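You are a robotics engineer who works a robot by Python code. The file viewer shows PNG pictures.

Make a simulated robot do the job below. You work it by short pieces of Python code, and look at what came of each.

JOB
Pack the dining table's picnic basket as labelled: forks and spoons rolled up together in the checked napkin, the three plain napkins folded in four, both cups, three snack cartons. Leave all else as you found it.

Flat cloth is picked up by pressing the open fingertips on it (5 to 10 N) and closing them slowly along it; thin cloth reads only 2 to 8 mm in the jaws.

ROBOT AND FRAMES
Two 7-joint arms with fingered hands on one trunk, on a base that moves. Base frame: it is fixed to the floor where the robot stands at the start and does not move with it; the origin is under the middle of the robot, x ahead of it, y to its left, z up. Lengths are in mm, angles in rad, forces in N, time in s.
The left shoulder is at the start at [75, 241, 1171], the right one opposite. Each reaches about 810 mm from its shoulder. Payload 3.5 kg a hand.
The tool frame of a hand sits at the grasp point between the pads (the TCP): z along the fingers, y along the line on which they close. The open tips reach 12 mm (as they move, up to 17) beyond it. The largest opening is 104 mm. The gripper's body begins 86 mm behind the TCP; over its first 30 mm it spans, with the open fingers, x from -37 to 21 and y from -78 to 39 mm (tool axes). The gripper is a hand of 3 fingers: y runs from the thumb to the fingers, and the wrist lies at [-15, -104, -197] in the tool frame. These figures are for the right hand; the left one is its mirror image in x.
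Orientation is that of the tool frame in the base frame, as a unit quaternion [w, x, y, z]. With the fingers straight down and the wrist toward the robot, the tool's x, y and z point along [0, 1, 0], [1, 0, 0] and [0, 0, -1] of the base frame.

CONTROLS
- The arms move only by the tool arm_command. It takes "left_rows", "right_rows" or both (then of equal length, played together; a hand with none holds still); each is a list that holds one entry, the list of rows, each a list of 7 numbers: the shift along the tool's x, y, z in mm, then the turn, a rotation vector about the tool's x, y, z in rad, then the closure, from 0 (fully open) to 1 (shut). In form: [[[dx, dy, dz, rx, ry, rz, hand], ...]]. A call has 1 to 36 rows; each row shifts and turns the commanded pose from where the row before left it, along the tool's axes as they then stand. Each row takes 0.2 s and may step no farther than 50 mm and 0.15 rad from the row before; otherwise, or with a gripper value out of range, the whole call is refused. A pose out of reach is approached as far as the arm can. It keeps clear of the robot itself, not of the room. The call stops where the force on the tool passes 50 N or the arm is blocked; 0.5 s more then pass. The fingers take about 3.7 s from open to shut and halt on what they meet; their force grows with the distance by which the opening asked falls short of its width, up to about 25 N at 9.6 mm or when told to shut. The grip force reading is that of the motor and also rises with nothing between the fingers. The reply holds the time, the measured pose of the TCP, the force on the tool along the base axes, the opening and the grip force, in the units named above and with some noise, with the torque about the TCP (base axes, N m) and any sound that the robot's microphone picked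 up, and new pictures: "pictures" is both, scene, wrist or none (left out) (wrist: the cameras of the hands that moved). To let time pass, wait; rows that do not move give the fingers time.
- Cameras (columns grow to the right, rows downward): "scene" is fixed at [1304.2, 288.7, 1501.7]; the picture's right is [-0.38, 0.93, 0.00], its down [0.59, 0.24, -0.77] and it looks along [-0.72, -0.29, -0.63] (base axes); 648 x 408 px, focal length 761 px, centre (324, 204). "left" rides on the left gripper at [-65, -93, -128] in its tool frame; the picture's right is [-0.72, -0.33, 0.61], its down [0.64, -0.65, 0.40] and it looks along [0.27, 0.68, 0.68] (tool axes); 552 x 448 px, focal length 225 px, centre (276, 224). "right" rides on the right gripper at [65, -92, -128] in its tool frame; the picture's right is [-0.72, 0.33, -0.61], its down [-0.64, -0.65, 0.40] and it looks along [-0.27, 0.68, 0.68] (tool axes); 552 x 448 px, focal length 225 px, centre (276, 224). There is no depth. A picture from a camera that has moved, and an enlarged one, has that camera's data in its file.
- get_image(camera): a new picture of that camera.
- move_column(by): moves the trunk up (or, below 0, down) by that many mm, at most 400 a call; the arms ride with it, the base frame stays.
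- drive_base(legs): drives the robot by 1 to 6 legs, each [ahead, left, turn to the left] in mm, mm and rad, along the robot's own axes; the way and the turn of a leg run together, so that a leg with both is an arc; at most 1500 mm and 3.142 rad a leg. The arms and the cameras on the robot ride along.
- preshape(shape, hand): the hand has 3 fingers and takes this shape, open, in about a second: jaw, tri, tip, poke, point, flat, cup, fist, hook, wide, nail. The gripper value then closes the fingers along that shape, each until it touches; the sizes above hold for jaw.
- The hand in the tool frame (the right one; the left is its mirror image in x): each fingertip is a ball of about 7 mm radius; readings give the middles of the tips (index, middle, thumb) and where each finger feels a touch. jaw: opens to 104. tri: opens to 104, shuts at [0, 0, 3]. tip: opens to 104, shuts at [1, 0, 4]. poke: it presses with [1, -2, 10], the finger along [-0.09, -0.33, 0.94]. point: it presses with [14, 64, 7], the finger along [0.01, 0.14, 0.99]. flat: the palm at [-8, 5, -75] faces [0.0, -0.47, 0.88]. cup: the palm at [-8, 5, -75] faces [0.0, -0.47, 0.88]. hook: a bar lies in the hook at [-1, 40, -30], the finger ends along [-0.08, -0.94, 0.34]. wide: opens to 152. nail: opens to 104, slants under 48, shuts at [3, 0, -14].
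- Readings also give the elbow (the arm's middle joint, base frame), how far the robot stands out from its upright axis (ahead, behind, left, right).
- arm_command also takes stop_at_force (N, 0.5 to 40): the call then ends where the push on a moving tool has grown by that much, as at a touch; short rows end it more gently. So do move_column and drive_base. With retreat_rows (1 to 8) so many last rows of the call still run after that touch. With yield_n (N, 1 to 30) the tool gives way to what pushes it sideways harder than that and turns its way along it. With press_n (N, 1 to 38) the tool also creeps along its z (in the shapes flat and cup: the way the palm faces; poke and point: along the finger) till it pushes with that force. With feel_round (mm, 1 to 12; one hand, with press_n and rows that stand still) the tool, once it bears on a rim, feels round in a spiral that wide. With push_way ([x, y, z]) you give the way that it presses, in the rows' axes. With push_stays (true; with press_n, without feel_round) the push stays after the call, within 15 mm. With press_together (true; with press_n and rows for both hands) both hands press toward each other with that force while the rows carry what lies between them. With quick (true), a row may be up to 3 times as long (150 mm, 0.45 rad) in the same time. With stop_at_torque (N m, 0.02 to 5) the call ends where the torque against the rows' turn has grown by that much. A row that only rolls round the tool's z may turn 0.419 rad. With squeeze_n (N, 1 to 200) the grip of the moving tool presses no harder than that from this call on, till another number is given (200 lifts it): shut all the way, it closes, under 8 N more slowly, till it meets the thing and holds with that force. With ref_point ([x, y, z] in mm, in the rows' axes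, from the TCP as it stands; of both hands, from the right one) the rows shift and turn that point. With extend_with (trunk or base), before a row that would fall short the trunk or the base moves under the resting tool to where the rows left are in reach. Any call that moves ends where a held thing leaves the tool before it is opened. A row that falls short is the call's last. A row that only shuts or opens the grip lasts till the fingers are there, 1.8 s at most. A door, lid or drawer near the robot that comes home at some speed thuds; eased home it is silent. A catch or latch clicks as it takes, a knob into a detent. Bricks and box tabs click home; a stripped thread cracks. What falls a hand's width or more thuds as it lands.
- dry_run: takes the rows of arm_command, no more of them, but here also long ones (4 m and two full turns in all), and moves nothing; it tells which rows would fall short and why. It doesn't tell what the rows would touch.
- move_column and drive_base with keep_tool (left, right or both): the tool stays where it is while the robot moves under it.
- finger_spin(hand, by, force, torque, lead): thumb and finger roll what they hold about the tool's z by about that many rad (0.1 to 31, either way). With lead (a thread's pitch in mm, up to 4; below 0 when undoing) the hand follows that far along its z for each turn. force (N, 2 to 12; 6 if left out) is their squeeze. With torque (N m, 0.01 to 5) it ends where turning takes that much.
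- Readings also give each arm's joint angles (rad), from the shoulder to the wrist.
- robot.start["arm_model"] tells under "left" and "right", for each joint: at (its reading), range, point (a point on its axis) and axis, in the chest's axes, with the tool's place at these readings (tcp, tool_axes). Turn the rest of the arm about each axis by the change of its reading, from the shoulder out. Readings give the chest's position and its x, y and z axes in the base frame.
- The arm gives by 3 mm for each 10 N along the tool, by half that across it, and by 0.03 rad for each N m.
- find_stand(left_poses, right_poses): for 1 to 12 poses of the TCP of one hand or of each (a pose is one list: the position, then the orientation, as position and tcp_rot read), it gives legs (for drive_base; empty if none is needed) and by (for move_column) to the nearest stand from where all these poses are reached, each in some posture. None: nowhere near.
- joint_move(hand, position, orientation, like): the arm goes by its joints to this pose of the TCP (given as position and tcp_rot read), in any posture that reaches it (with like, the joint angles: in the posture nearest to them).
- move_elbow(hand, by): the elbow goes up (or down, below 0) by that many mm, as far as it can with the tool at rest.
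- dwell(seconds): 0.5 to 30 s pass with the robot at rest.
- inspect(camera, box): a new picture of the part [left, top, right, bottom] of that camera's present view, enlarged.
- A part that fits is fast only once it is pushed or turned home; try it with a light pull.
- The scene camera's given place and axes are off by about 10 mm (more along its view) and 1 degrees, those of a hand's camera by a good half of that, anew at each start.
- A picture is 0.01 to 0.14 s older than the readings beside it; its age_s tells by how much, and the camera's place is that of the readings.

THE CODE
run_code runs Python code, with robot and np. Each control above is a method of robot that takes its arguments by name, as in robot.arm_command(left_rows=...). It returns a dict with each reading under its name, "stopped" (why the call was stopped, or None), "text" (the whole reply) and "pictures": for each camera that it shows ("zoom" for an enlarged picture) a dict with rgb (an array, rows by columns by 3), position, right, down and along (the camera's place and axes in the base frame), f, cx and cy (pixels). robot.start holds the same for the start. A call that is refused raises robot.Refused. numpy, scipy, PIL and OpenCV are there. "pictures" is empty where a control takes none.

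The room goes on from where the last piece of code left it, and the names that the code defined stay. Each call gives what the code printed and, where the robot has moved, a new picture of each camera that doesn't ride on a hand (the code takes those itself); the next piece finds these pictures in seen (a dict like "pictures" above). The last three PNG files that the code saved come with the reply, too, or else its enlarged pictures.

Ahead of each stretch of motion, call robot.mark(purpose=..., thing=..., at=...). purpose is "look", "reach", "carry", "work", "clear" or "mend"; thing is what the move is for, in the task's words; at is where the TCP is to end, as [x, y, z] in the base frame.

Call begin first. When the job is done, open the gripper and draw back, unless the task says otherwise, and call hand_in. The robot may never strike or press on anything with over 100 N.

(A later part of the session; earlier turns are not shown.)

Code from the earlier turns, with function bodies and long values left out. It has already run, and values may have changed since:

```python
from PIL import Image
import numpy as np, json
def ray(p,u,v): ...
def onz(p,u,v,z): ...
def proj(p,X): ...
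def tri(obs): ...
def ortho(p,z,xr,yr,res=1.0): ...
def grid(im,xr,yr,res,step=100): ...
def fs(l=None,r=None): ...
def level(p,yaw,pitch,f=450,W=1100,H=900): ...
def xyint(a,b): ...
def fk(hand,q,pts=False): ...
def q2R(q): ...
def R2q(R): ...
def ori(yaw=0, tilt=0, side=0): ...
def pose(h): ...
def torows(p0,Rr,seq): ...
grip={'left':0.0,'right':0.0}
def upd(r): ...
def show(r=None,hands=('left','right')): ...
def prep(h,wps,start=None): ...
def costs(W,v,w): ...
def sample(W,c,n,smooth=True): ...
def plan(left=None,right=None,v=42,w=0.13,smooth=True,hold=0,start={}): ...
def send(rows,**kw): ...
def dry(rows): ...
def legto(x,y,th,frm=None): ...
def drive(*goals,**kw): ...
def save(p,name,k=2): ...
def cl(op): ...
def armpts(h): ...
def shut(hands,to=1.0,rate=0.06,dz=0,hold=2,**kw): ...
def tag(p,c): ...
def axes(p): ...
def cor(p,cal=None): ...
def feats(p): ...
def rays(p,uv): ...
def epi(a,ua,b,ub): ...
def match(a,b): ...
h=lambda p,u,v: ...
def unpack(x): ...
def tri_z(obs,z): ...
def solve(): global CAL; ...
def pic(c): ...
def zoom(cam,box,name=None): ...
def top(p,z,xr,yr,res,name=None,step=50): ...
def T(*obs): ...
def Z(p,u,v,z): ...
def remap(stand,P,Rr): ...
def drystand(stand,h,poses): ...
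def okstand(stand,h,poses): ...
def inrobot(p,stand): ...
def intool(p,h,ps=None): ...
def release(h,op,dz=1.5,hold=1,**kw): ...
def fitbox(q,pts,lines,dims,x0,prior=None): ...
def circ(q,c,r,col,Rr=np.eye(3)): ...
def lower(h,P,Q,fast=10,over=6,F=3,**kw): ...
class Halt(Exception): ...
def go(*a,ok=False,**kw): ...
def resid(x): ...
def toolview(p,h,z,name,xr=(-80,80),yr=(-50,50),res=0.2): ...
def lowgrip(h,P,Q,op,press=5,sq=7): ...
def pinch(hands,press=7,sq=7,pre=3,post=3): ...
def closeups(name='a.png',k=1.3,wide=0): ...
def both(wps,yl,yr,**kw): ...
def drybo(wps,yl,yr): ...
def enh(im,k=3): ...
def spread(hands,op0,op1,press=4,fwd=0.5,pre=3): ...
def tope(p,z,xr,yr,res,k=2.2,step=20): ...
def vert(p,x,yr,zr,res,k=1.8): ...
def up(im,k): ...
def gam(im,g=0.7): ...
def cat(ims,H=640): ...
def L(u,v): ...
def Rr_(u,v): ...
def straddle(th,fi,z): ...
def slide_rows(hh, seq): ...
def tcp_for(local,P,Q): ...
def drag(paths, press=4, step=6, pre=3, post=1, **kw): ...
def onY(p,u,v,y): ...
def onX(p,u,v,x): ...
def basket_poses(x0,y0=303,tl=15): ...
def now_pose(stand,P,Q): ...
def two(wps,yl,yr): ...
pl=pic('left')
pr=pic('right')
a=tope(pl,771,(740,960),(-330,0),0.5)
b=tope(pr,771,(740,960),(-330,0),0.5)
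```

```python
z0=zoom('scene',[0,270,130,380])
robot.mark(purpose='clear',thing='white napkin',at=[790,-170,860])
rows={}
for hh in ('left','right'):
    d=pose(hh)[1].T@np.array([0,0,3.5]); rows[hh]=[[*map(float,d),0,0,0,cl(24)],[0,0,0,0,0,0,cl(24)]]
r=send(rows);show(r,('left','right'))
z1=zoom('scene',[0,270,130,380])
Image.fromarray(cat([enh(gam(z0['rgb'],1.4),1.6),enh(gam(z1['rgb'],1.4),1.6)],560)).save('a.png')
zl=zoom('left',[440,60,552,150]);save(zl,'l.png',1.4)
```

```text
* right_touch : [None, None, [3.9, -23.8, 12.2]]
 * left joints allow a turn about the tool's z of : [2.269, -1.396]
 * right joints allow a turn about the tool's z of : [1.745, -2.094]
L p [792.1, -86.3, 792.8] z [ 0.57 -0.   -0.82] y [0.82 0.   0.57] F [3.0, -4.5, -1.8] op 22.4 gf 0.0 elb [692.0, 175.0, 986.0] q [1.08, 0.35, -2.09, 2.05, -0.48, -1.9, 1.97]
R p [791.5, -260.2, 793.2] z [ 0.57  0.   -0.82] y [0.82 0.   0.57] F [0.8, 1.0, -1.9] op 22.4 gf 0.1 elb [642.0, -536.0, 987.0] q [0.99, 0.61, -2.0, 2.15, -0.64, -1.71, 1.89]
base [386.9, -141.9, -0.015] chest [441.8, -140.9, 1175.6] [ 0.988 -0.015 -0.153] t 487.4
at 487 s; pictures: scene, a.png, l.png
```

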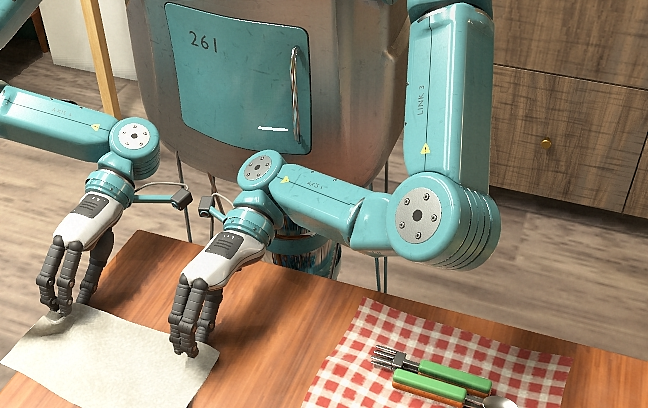

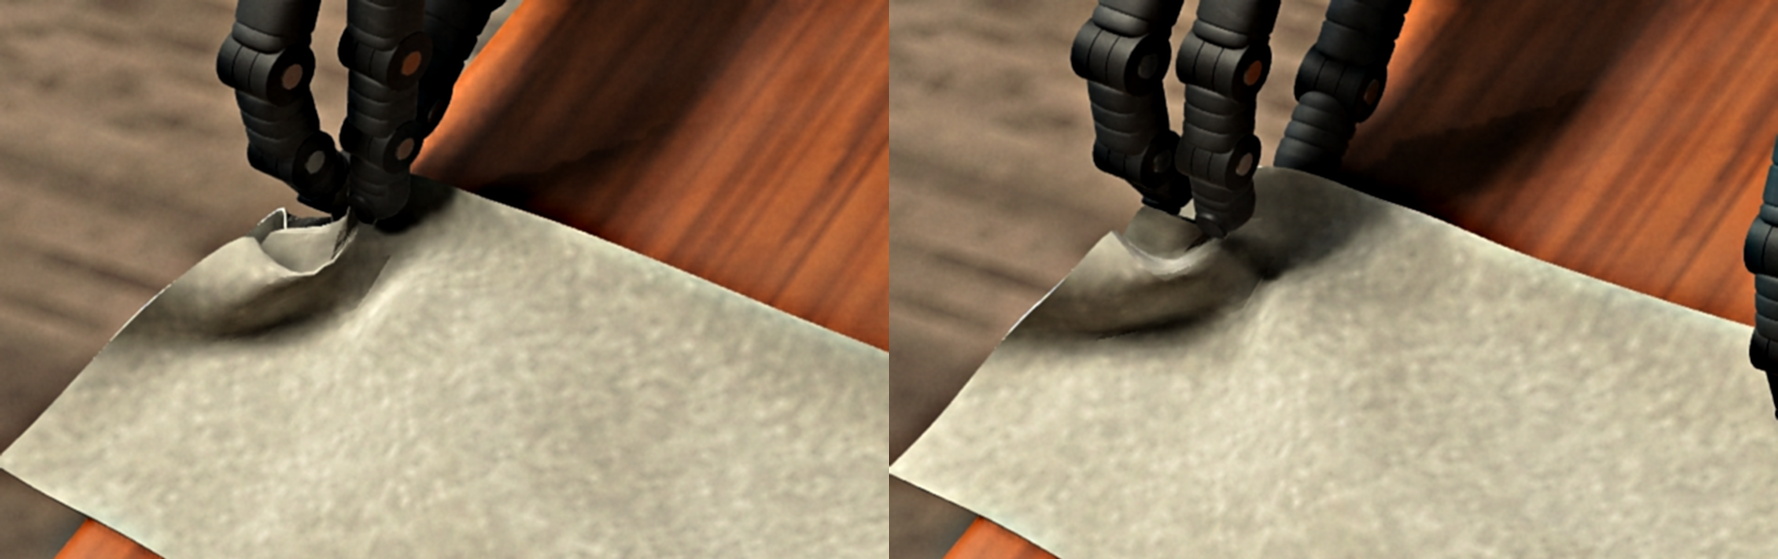

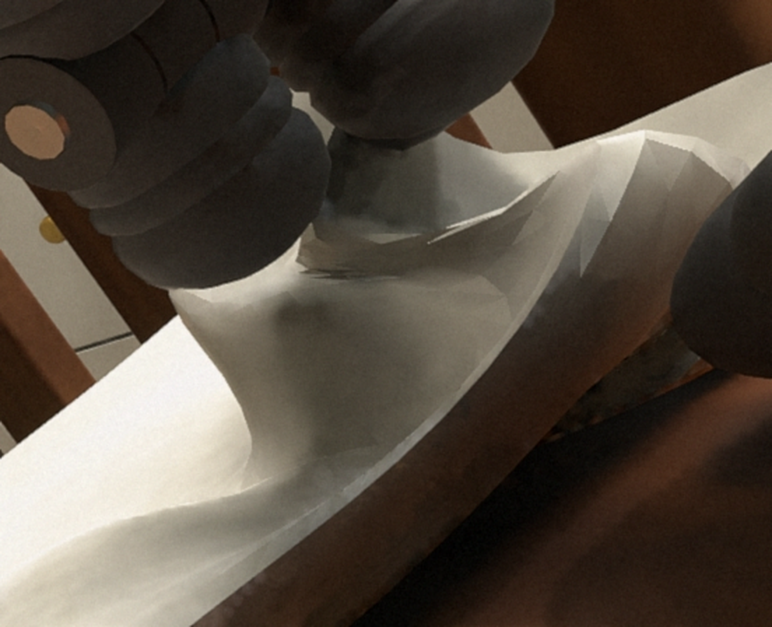

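```python
robot.mark(purpose='reach',thing='white napkin',at=[845,-285,776])
Rw=[([776,-264,808],ori(0,32)),([795,-285,868],ori(15,18),cl(30)),([845,-335,880],ori(65,20),cl(36))]
Lw=[([778,-86,812],ori(0,32)),([800,-70,870],ori(-15,12)),([820,-15,905],ori(-60,0))]
r=go(left=Lw,right=Rw,v=30,hold=1)
pl=pic('left'); pr=pic('right')
zs=zoom('scene',[0,270,240,408]);save(zs,'l.png',1.6); zr=zoom('right',[90,130,300,330]);save(zr,'r.png',1.7)
a=tope(pl,772,(740,960),(-330,0),0.5); b=tope(pr,772,(740,960),(-330,0),0.5)
Image.fromarray(np.vstack([a,b])).save('a.png')
```

```text
* left joints allow a turn about the tool's z of : [3.316, -2.443]
 * right joints allow a turn about the tool's z of : [2.967, -4.887]
L p [820.0, -15.7, 905.5] z [ 0.   -0.01 -1.  ] y [ 0.49 -0.87  0.01] F [1.4, -0.7, -0.4] op 24.1 gf 0.1 elb [666.0, 326.0, 1181.0] q [1.82, 0.95, -1.94, 2.16, 1.27, -0.66, 0.29]
R p [845.6, -335.1, 880.5] z [ 0.15  0.31 -0.94] y [0.4  0.85 0.34] F [0.1, 0.8, -0.9] op 35.4 gf 0.0 elb [627.0, -630.0, 1211.0] q [2.08, 1.0, -2.56, 1.94, 0.35, 0.26, 0.98]
base [386.9, -141.9, -0.015] chest [441.7, -140.9, 1176.0] [ 0.988 -0.015 -0.153] t 490.4
at 490 s; pictures: scene, l.png, r.png, a.png
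```

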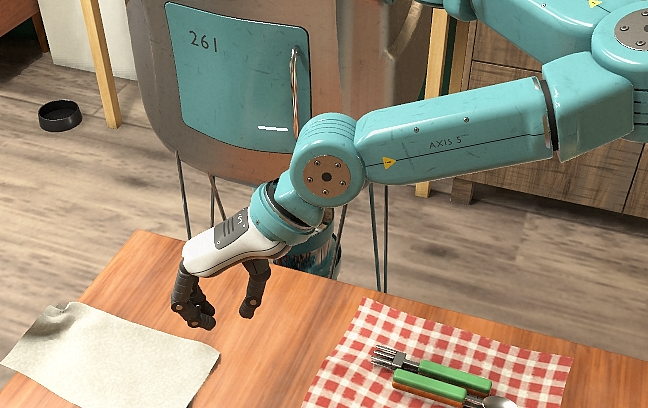

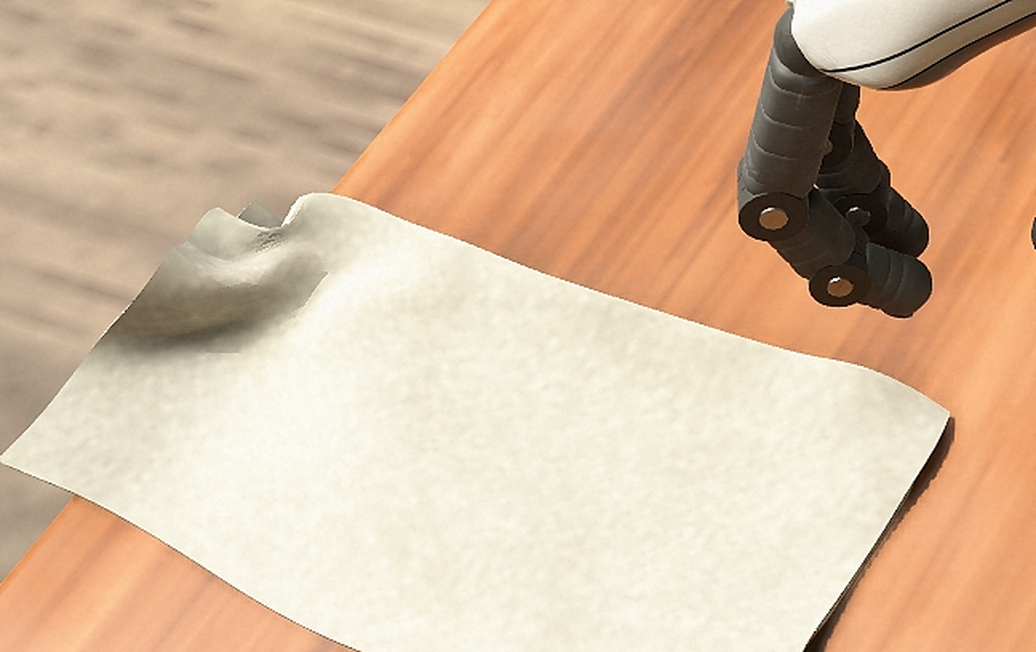

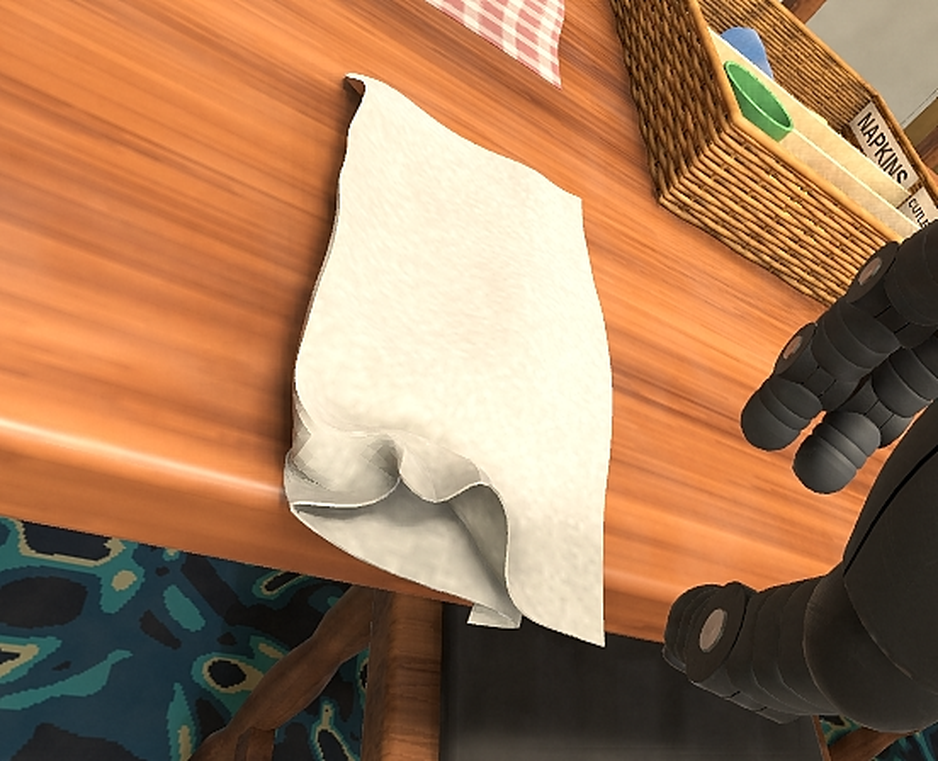

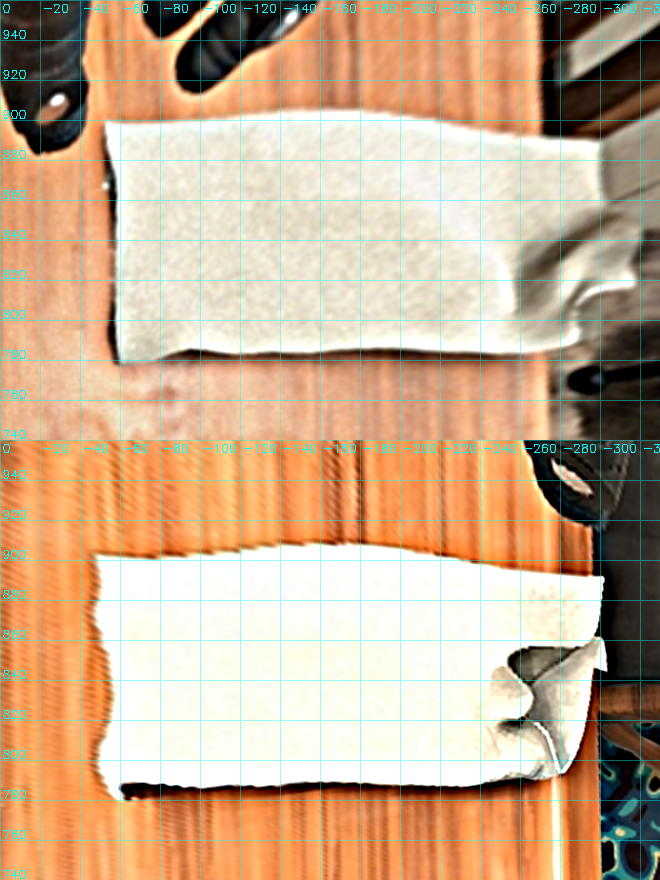

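```python
save(pl,'a.png',2)
zl=zoom('left',[270,210,400,290]);Image.fromarray(up(enh(gam(zl['rgb'],1.3),2),1.9)).save('l.png')
zr=zoom('right',[130,230,250,310]);Image.fromarray(up(enh(gam(zr['rgb'],1.3),1.6),1.9)).save('r.png')
```

```text
at 490 s; pictures: a.png, l.png, r.png
```

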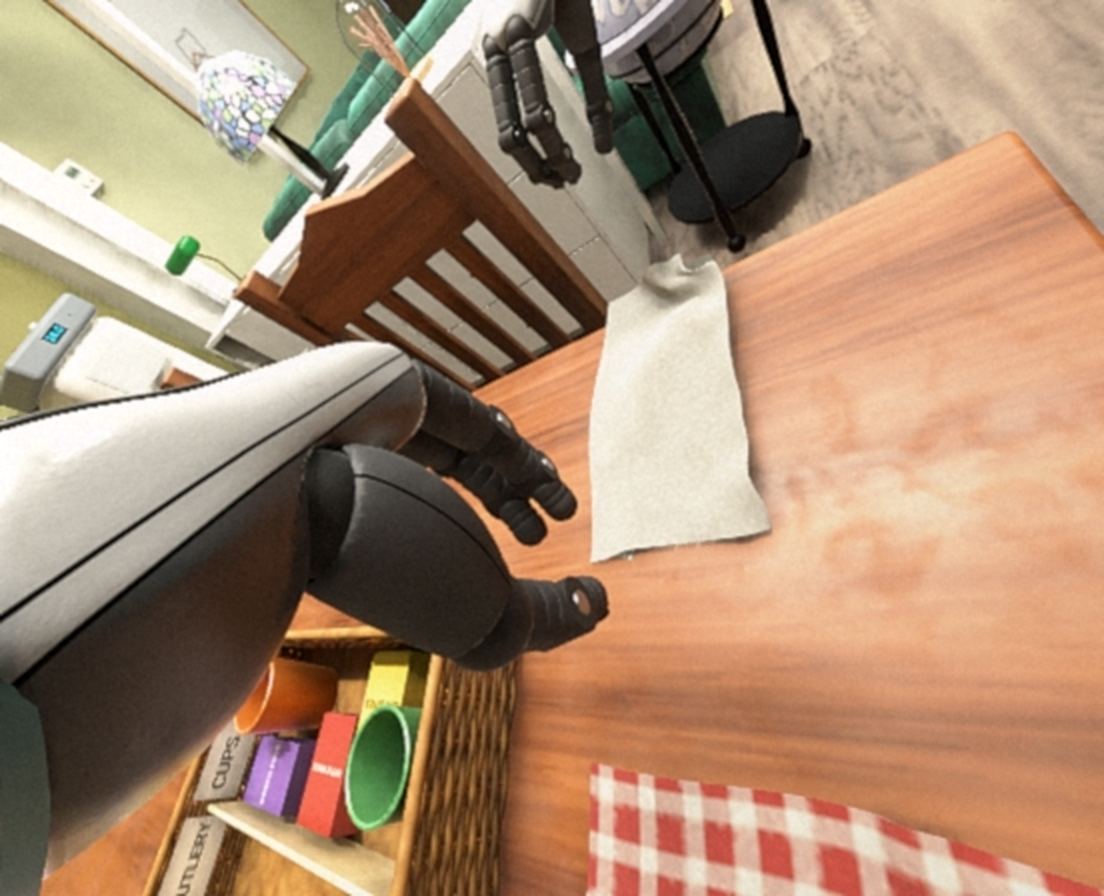

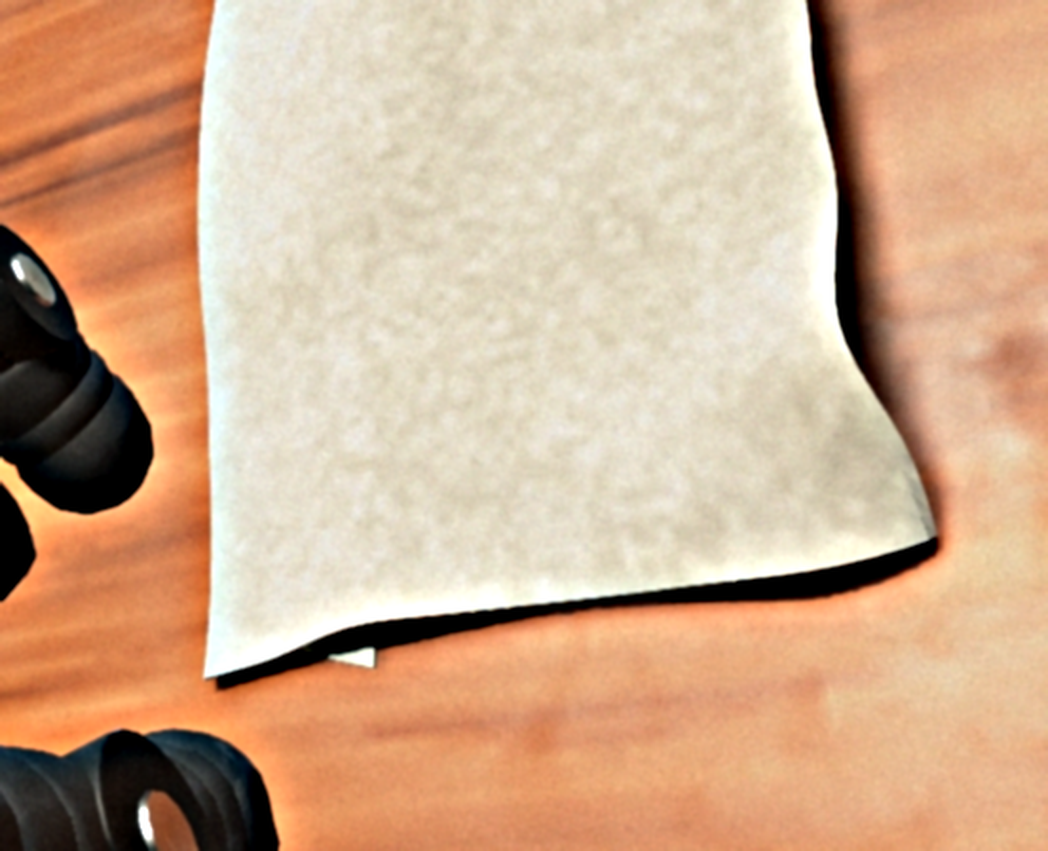

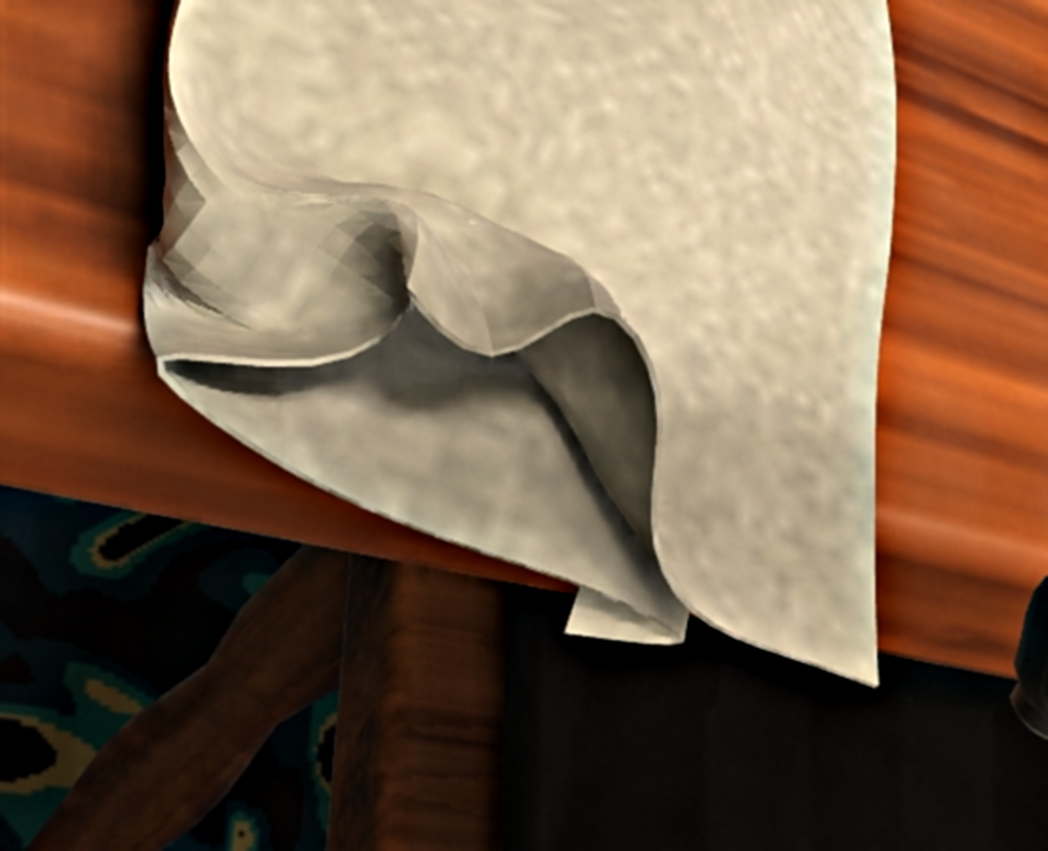

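```python
for S in [(190,-150,0),(170,-150,0),(210,-150,0)]:
    for hh,y in (('left',-66),('right',-240)):
        poses=[([816,y,860],ori(0,0)),([816,y,783],ori(0,0)),([625,y,783],ori(0,0)),([610,y,830],ori(0,20)),([572,y,795],ori(0,56)),([603,y,776],ori(0,59)),([595,y,850],ori(0,35)),([590,y,915],ori(0,15)),([592,y,865],ori(0,5)),([650,y,860],ori(0,-15)),([710,y,820],ori(0,-28)),([755,y,792],ori(0,-30))]
        print(S,hh,drystand(S,hh,[(np.array(P,float),Q) for P,Q in poses]))
```

```text
(190, -150, 0) left every row is in reach
(190, -150, 0) right every row is in reach
(170, -150, 0) left every row is in reach
(170, -150, 0) right every row is in reach
(210, -150, 0) left left hand would fall short: row 7, 8, 9, 10 (row 7: the arm would meet the robot's body; short by 12.0 mm and 0.07 rad; another posture of the arm reaches the last pose; 
(210, -150, 0) right right hand would fall short: row 7, 8, 9 (row 7: the arm would meet the robot's body; short by 6.0 mm and 0.035 rad; another posture of the arm reaches the last pose; wit
at 490 s; pictures: scene
```

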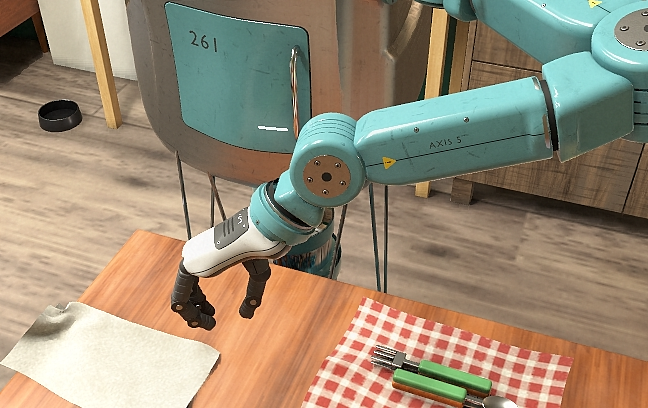

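```python
robot.mark(purpose='mend',thing='white napkin',at=[816,-153,783])
r=drive((180,-150,0))
r=go(left=[([760,-55,880],ori(-15,0),cl(28)),([815,-68,830],ori(0,0),cl(28))],right=[([760,-270,880],ori(15,3),cl(28)),([815,-240,830],ori(0,0),cl(28))],v=36,hold=1)
pl=pic('left'); pr=pic('right')
a=tope(pl,773,(740,960),(-330,0),0.5); b=tope(pr,773,(740,960),(-330,0),0.5)
Image.fromarray(np.vstack([a,b])).save('a.png')
ps=pic('scene');print(Z(ps,137,229,769),Z(ps,360,288,769),Z(ps,300,272,769))
```

```text
L p [613.3, -17.6, 906.2] z [ 0. -0. -1.] y [ 0.51 -0.86  0.  ] F [1.1, -1.0, 0.1] op 24.1 gf 0.1 elb [457.0, 322.0, 1181.0] q [1.82, 0.95, -1.94, 2.16, 1.27, -0.66, 0.29]
R p [643.0, -336.4, 881.3] z [ 0.15  0.31 -0.94] y [0.39 0.86 0.34] F [-0.1, 0.8, -0.8] op 35.4 gf 0.1 elb [430.0, -635.0, 1211.0] q [2.08, 1.0, -2.55, 1.94, 0.35, 0.26, 0.98]
base [182.9, -148.9, -0.004] chest [236.2, -147.7, 1176.2] [ 0.989 -0.003 -0.15 ] t 491.8
 * left joints allow a turn about the tool's z of : [0.698, -1.047]
 * right joints allow a turn about the tool's z of : [1.047, -0.524]
L p [816.4, -68.4, 828.7] z [-0.  0. -1.] y [ 1. -0. -0.] F [1.2, -0.6, -0.3] op 27.5 gf 0.0 elb [549.0, 156.0, 1113.0] q [1.54, 0.31, -1.78, 1.28, 0.82, -1.0, 1.3]
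R p [816.4, -240.5, 828.6] z [-0. -0. -1.] y [ 1. -0. -0.] F [-0.2, -0.2, -0.7] op 28.9 gf 0.1 elb [555.0, -442.0, 1163.0] q [1.74, 0.26, -2.13, 1.3, 0.99, -0.81, 1.47]
base [182.9, -148.7, -0.006] chest [238.5, -147.7, 1176.6] [ 0.988 -0.003 -0.152] t 494.8
[ 618.  -283.5  769. ] [611.6  59.2 769. ] [613.  -27.2 769. ]
at 495 s; pictures: scene, a.png
```

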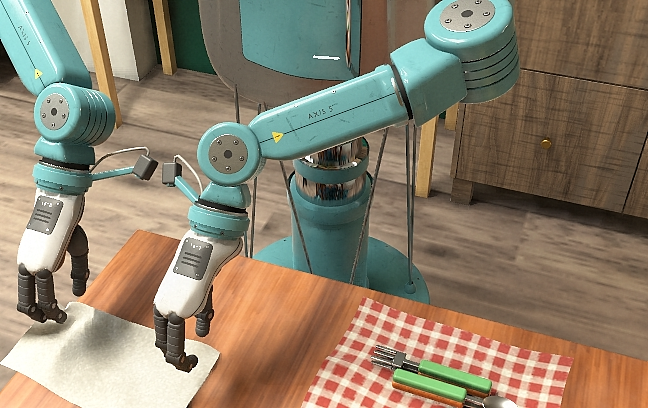

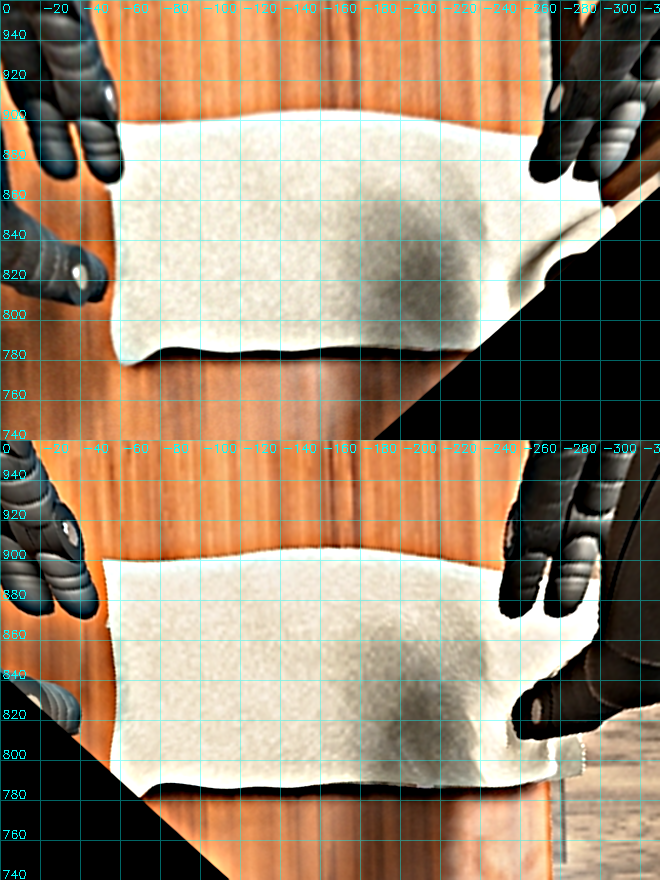

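```python
r=go(left=[([814,-69,786],ori(0,0))],right=[([815,-240,786],ori(0,0))],v=14)
r=drag({'left':[(-150,20),(-191,20)],'right':[(-150,20),(-188,20)]},press=4,step=12,pre=4,post=1)
pl=pic('left'); pr=pic('right')
zs=zoom('scene',[60,190,330,380]);save(zs,'l.png',1.6)
a=tope(pl,773,(560,780),(-310,20),0.5); b=tope(pr,773,(560,780),(-310,20),0.5)
Image.fromarray(np.vstack([a,b])).save('a.png')
```

```text
* left joints allow a turn about the tool's z of : [0.524, -1.047]
 * right joints allow a turn about the tool's z of : [1.047, -0.524]
L p [814.3, -69.0, 785.4] z [ 0.   -0.01 -1.  ] y [ 1.    0.01 -0.  ] F [0.7, -0.5, -0.2] op 27.5 gf 0.0 elb [545.0, 147.0, 1087.0] q [1.46, 0.28, -1.8, 1.21, 0.75, -0.93, 1.34]
R p [815.1, -239.6, 785.4] z [-0. -0. -1.] y [ 1. -0. -0.] F [0.7, -0.2, 0.1] op 28.9 gf 0.0 elb [555.0, -433.0, 1131.0] q [1.64, 0.22, -2.14, 1.22, 0.91, -0.77, 1.5]
base [182.9, -148.7, -0.006] chest [238.9, -147.8, 1175.5] [ 0.988 -0.003 -0.153] t 496.4
 * left joints allow a turn about the tool's z of : [1.222, -1.571]
 * right joints allow a turn about the tool's z of : [1.571, -6.283]
L p [623.7, -47.9, 782.3] z [ 0.01 -0.   -1.  ] y [1.   0.01 0.01] F [2.8, 0.0, 3.3] op 24.8 gf 0.3 elb [500.0, 236.0, 1057.0] q [1.3, 0.59, -1.82, 2.07, 0.35, -1.4, 1.74]
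R p [628.8, -219.2, 782.3] z [ 0.  0. -1.] y [ 1. -0.  0.] F [1.5, -0.6, 7.1] op 22.8 gf 0.4 elb [540.0, -480.0, 1112.0] q [1.57, 0.39, -2.1, 2.0, 0.49, -1.31, 1.99]
base [182.9, -148.7, -0.006] chest [238.2, -147.7, 1175.6] [ 0.988 -0.003 -0.152] t 501.4
None
at 501 s; pictures: scene, l.png, a.png
```

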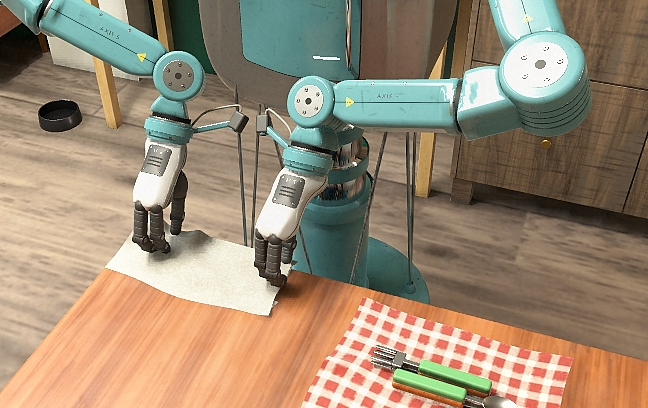

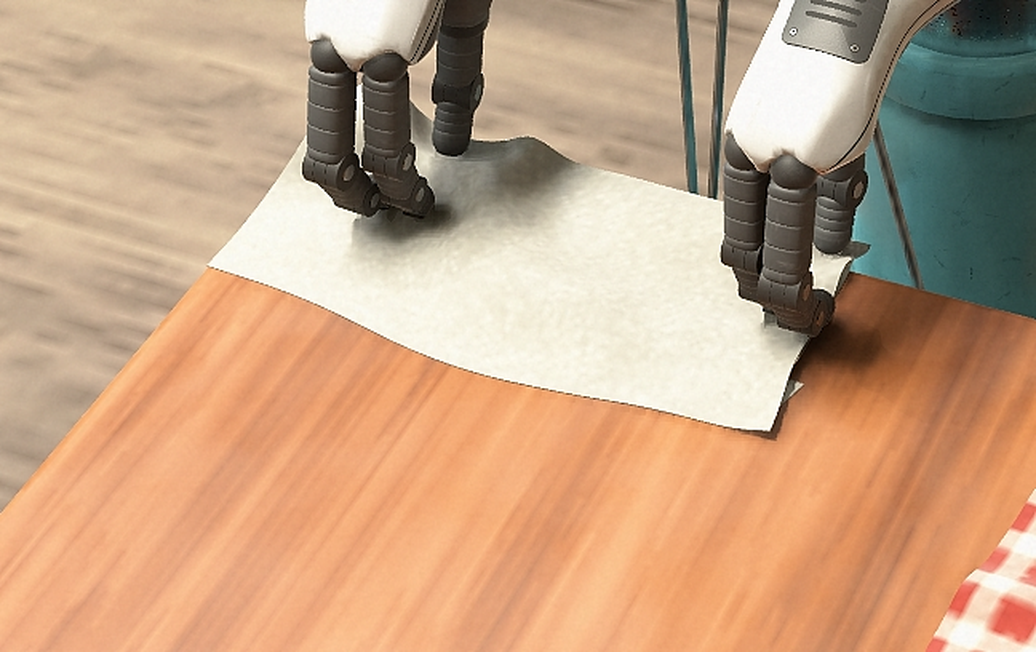

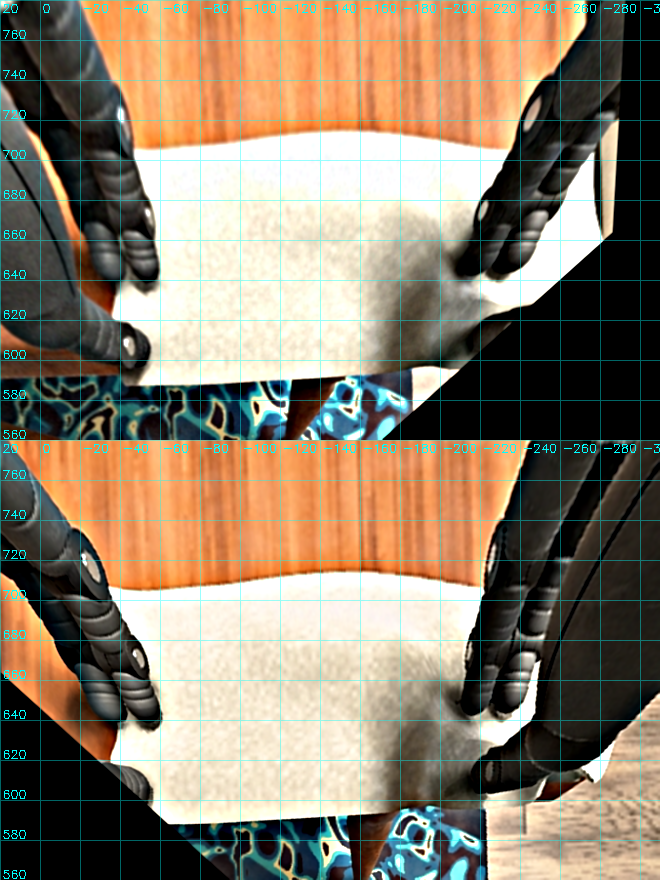

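```python
pL,_=pose('left');pR,_=pose('right')
Lw=[(pL+[0,0,25],ori(0,3)),([595,-54,822],ori(0,30),cl(34)),([566,-56,795],ori(0,54),cl(36)),([572,-56,784],ori(0,59),cl(36))]
Rw=[(pR+[0,0,25],ori(0,3)),([598,-232,822],ori(0,30),cl(34)),([570,-240,795],ori(0,54),cl(36)),([578,-240,784],ori(0,59),cl(36))]
r=go(left=Lw,right=Rw,v=22,hold=1)
pl=pic('left'); pr=pic('right')
zl=zoom('left',[220,150,420,330]);zr=zoom('right',[150,170,350,350])
Image.fromarray(cat([gam(zl['rgb'],0.8),gam(zr['rgb'],0.8)],680)).save('a.png')
zs=zoom('scene',[80,190,320,340]);save(zs,'l.png',1.8)
```

```text
* left joints allow a turn about the tool's z of : [4.712, -1.92]
 * right joints allow a turn about the tool's z of : [1.92, -4.712]
L p [570.8, -55.7, 782.0] z [ 0.85 -0.   -0.52] y [ 0.52 -0.    0.85] F [2.8, -6.7, -1.6] op 35.4 gf 0.0 elb [413.0, 195.0, 933.0] q [0.77, 0.43, -2.07, 1.78, -1.14, -1.9, 1.98]
R p [576.6, -240.9, 781.7] z [ 0.86  0.01 -0.52] y [0.52 0.01 0.86] F [0.5, 1.4, -3.0] op 34.3 gf 0.0 elb [441.0, -475.0, 947.0] q [0.9, 0.37, -2.22, 1.77, -1.01, -1.99, 2.06]
base [182.9, -148.7, -0.006] chest [238.7, -147.6, 1175.9] [ 0.988 -0.003 -0.153] t 504.4
at 504 s; pictures: scene, a.png, l.png
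```

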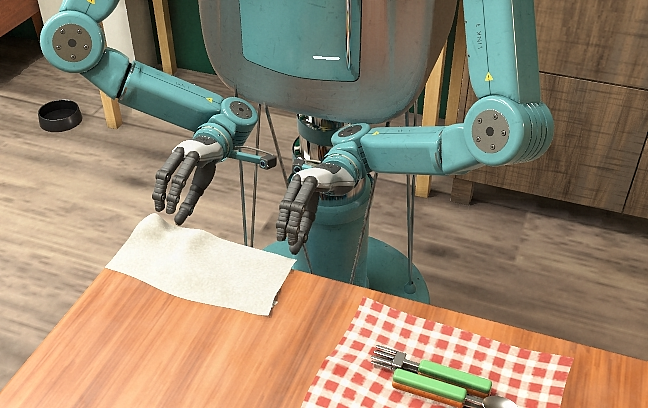

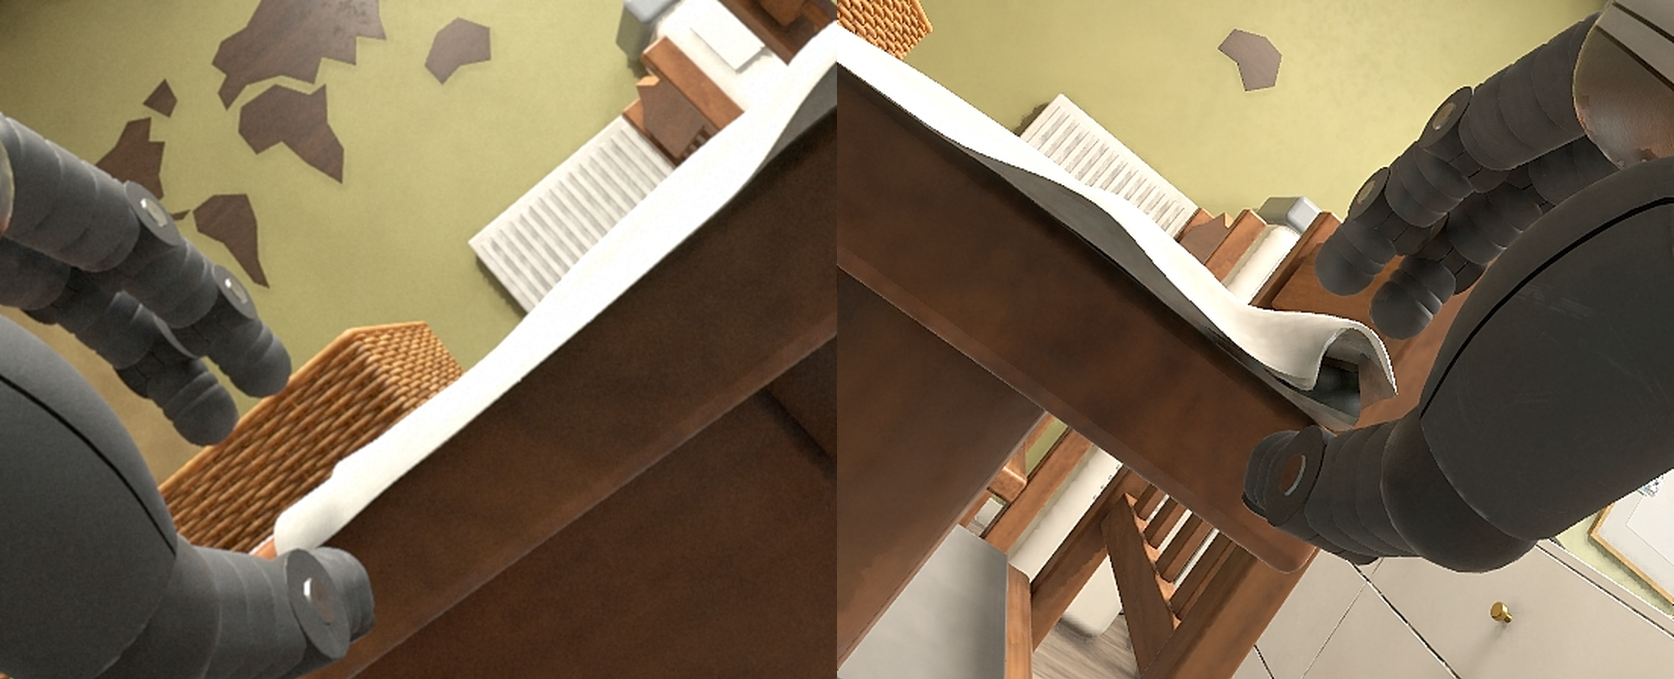

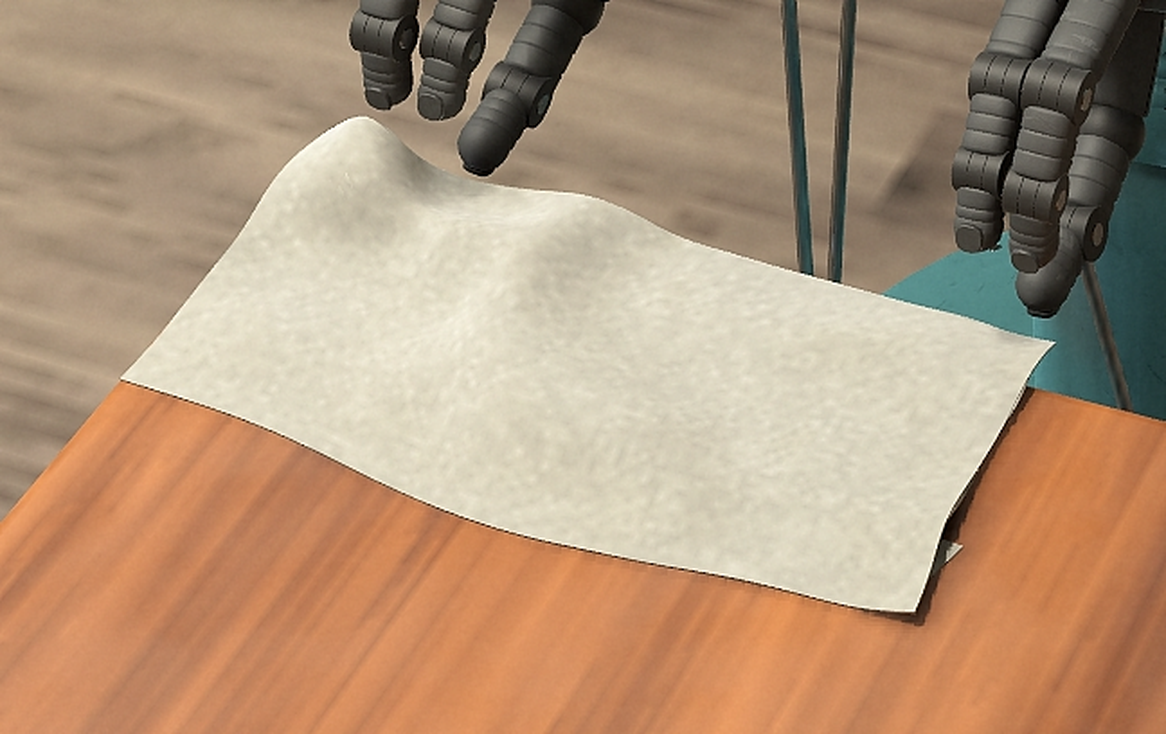

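```python
Qn=ori(0,59)
r=go(left=[([585,-51,778],Qn,cl(30)),([598,-50,774.5],Qn,cl(24))],right=[([590,-224,780],Qn,cl(30)),([603,-223,777],Qn,cl(24))],v=9,hold=1)
zl=zoom('left',[230,190,390,330]);zr=zoom('right',[170,190,330,330])
Image.fromarray(cat([gam(zl['rgb'],0.8),gam(zr['rgb'],0.8)],680)).save('a.png')
zs=zoom('scene',[80,190,320,340]);save(zs,'l.png',1.8)
```

```text
* left joints allow a turn about the tool's z of : [4.887, -1.92]
 * right joints allow a turn about the tool's z of : [1.92, -4.887]
L p [598.7, -49.9, 774.8] z [ 0.85 -0.   -0.52] y [ 0.52 -0.    0.85] F [2.8, -6.9, -1.6] op 24.5 gf 0.1 elb [396.0, 207.0, 928.0] q [0.7, 0.48, -1.89, 1.72, -1.2, -1.73, 1.99]
R p [603.2, -222.9, 776.8] z [ 0.86 -0.   -0.51] y [ 0.51 -0.    0.86] F [-0.4, 0.4, -2.9] op 24.5 gf 0.1 elb [419.0, -474.0, 932.0] q [0.78, 0.37, -2.0, 1.68, -1.1, -1.82, 2.01]
base [182.9, -148.7, -0.006] chest [238.7, -147.7, 1176.0] [ 0.988 -0.003 -0.153] t 506.1
at 506 s; pictures: scene, a.png, l.png
```

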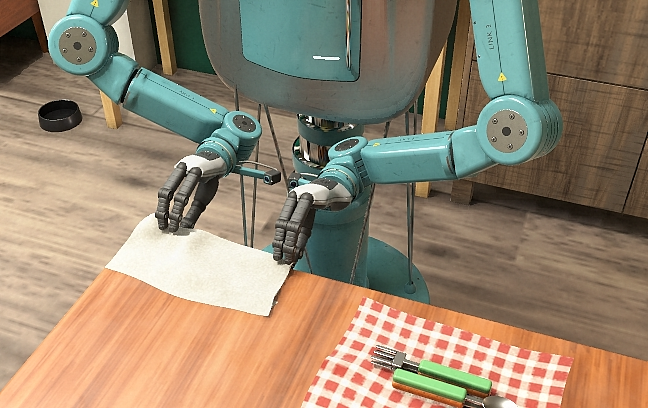

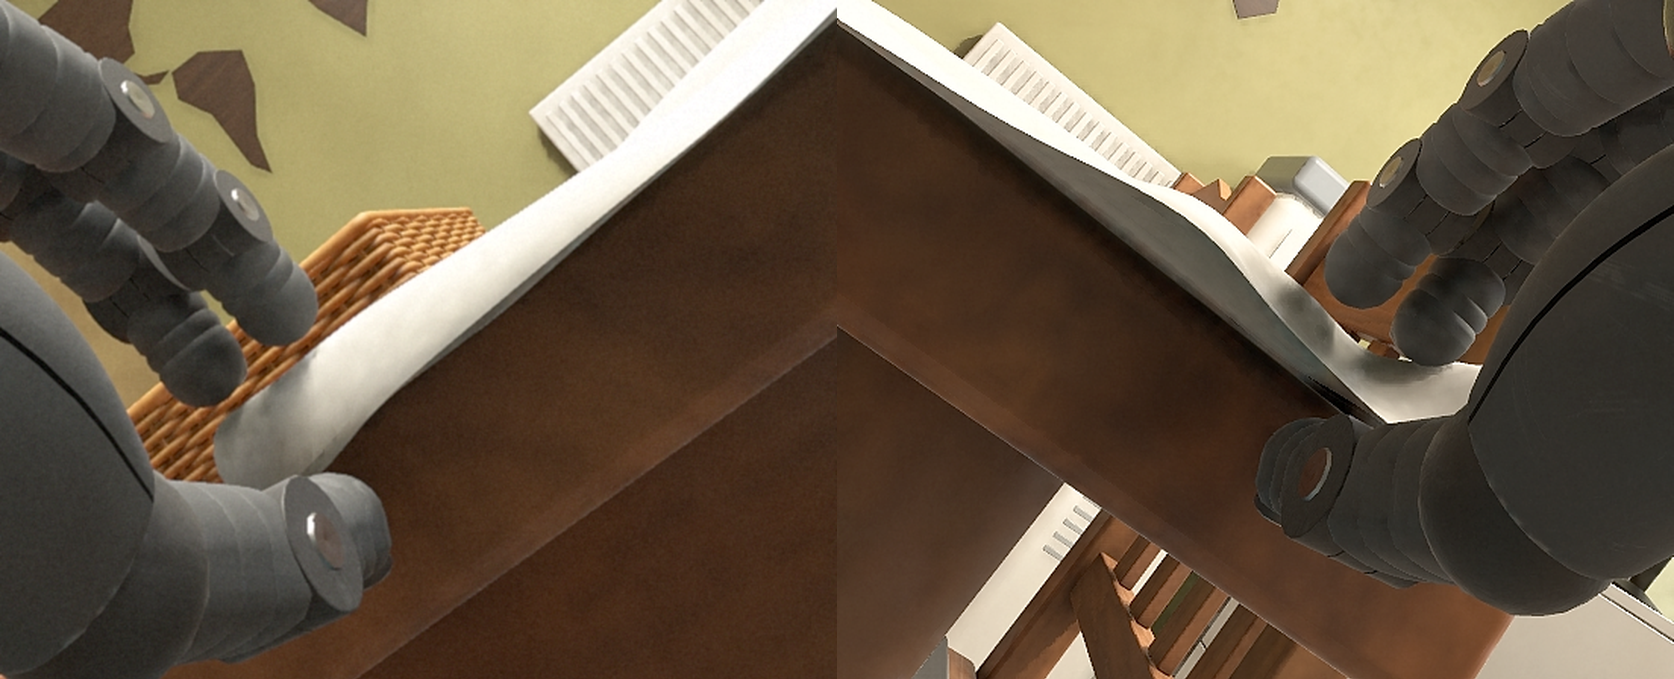

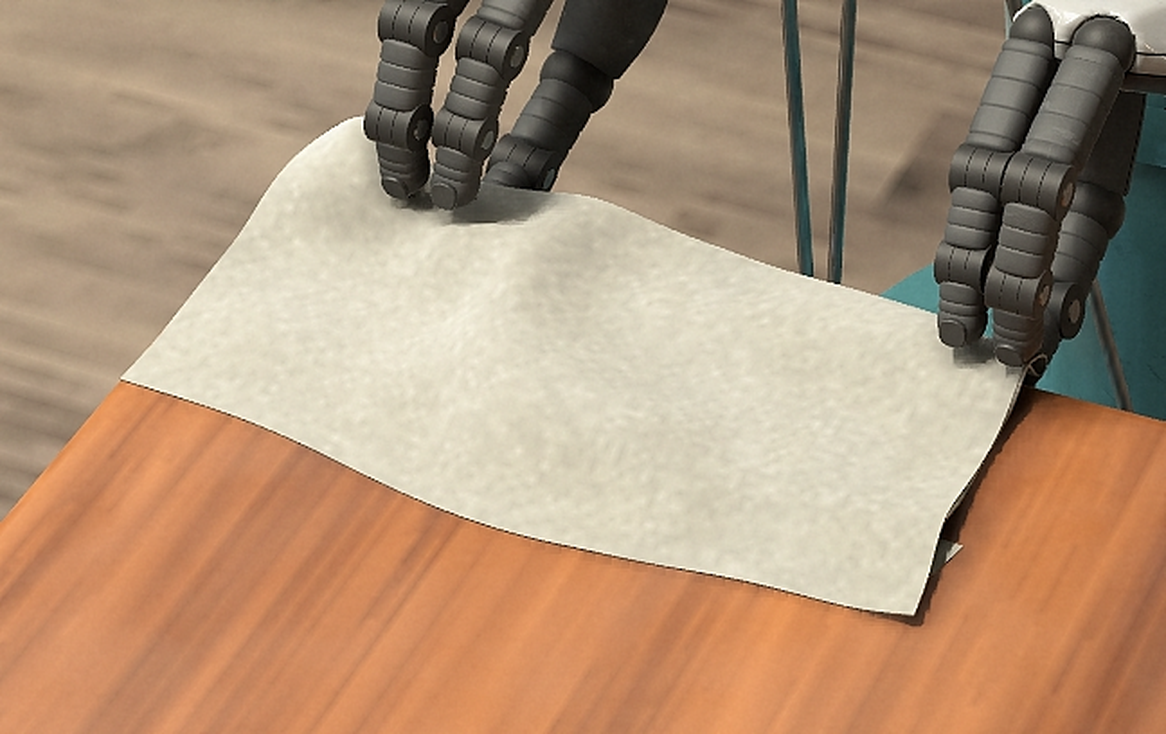

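```python
rows={}
for hh,dd in (('left',[0,0,0]),('right',[2,0,0.5])):
    d=pose(hh)[1].T@np.array(dd,float);rows[hh]=[[*map(float,d),0,0,0,grip[hh]],[0,0,0,0,0,0,1.0],[0,0,0,0,0,0,1.0]]
r=send(rows,squeeze_n=12);show(r,('left','right'))
yl=pose('left')[0][1]-0.5;yr=pose('right')[0][1]+0.5
Lw=[([594,yl,800],ori(0,50)),([592,yl,860],ori(0,30)),([590,yl,925],ori(0,10))]
Rw=[([599,yr,802],ori(0,50)),([595,yr,861],ori(0,30)),([592,yr,925],ori(0,10))]
r=go(left=Lw,right=Rw,v=18,hold=2,squeeze_n=12)
pl=pic('left'); pr=pic('right')
zs=zoom('scene',[40,90,330,300]);save(zs,'l.png',1.8)
save(pl,'a.png',2);save(pr,'r.png',2)
```

```text
* left_mean force : [2.48, -6.87, 3.32]
 * right_mean force : [-0.23, 0.77, -1.75]
 * left joints allow a turn about the tool's z of : [4.887, -1.92]
 * right joints allow a turn about the tool's z of : [1.92, -4.887]
L p [598.9, -50.1, 776.7] z [ 0.86  0.   -0.51] y [0.51 0.   0.86] F [2.5, -7.0, 3.0] op 0.0 gf 12.3 elb [395.0, 206.0, 928.0] q [0.69, 0.48, -1.89, 1.72, -1.2, -1.73, 2.0]
R p [605.1, -223.0, 778.2] z [ 0.86 -0.   -0.51] y [ 0.51 -0.    0.86] F [0.1, 0.7, -2.0] op 0.0 gf 12.6 elb [415.0, -477.0, 930.0] q [0.77, 0.38, -1.97, 1.67, -1.12, -1.79, 2.0]
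base [182.9, -148.7, -0.006] chest [238.1, -147.7, 1176.6] [ 0.988 -0.003 -0.152] t 508.4
 * left_mean force : [1.41, -1.28, -0.63]
 * right_mean force : [0.16, -0.12, -1.57]
 * left joints allow a turn about the tool's z of : [4.887, 0.0]
 * right joints allow a turn about the tool's z of : [0.0, -4.712]
L p [590.3, -50.8, 922.7] z [ 0.17  0.   -0.99] y [ 0.99 -0.    0.17] F [1.2, -1.3, -0.7] op 0.0 gf 11.8 elb [471.0, 225.0, 1002.0] q [1.01, 0.55, -1.24, 2.48, 0.23, -1.96, 1.37]
R p [593.0, -221.9, 924.9] z [ 0.17  0.   -0.99] y [0.99 0.   0.17] F [0.2, -0.2, -1.5] op 0.0 gf 11.9 elb [481.0, -496.0, 999.0] q [1.03, 0.45, -1.26, 2.42, 0.21, -1.99, 1.37]
base [182.9, -148.7, -0.006] chest [238.8, -147.6, 1175.9] [ 0.988 -0.003 -0.153] t 511.5
at 512 s; pictures: scene, l.png, a.png, r.png
```

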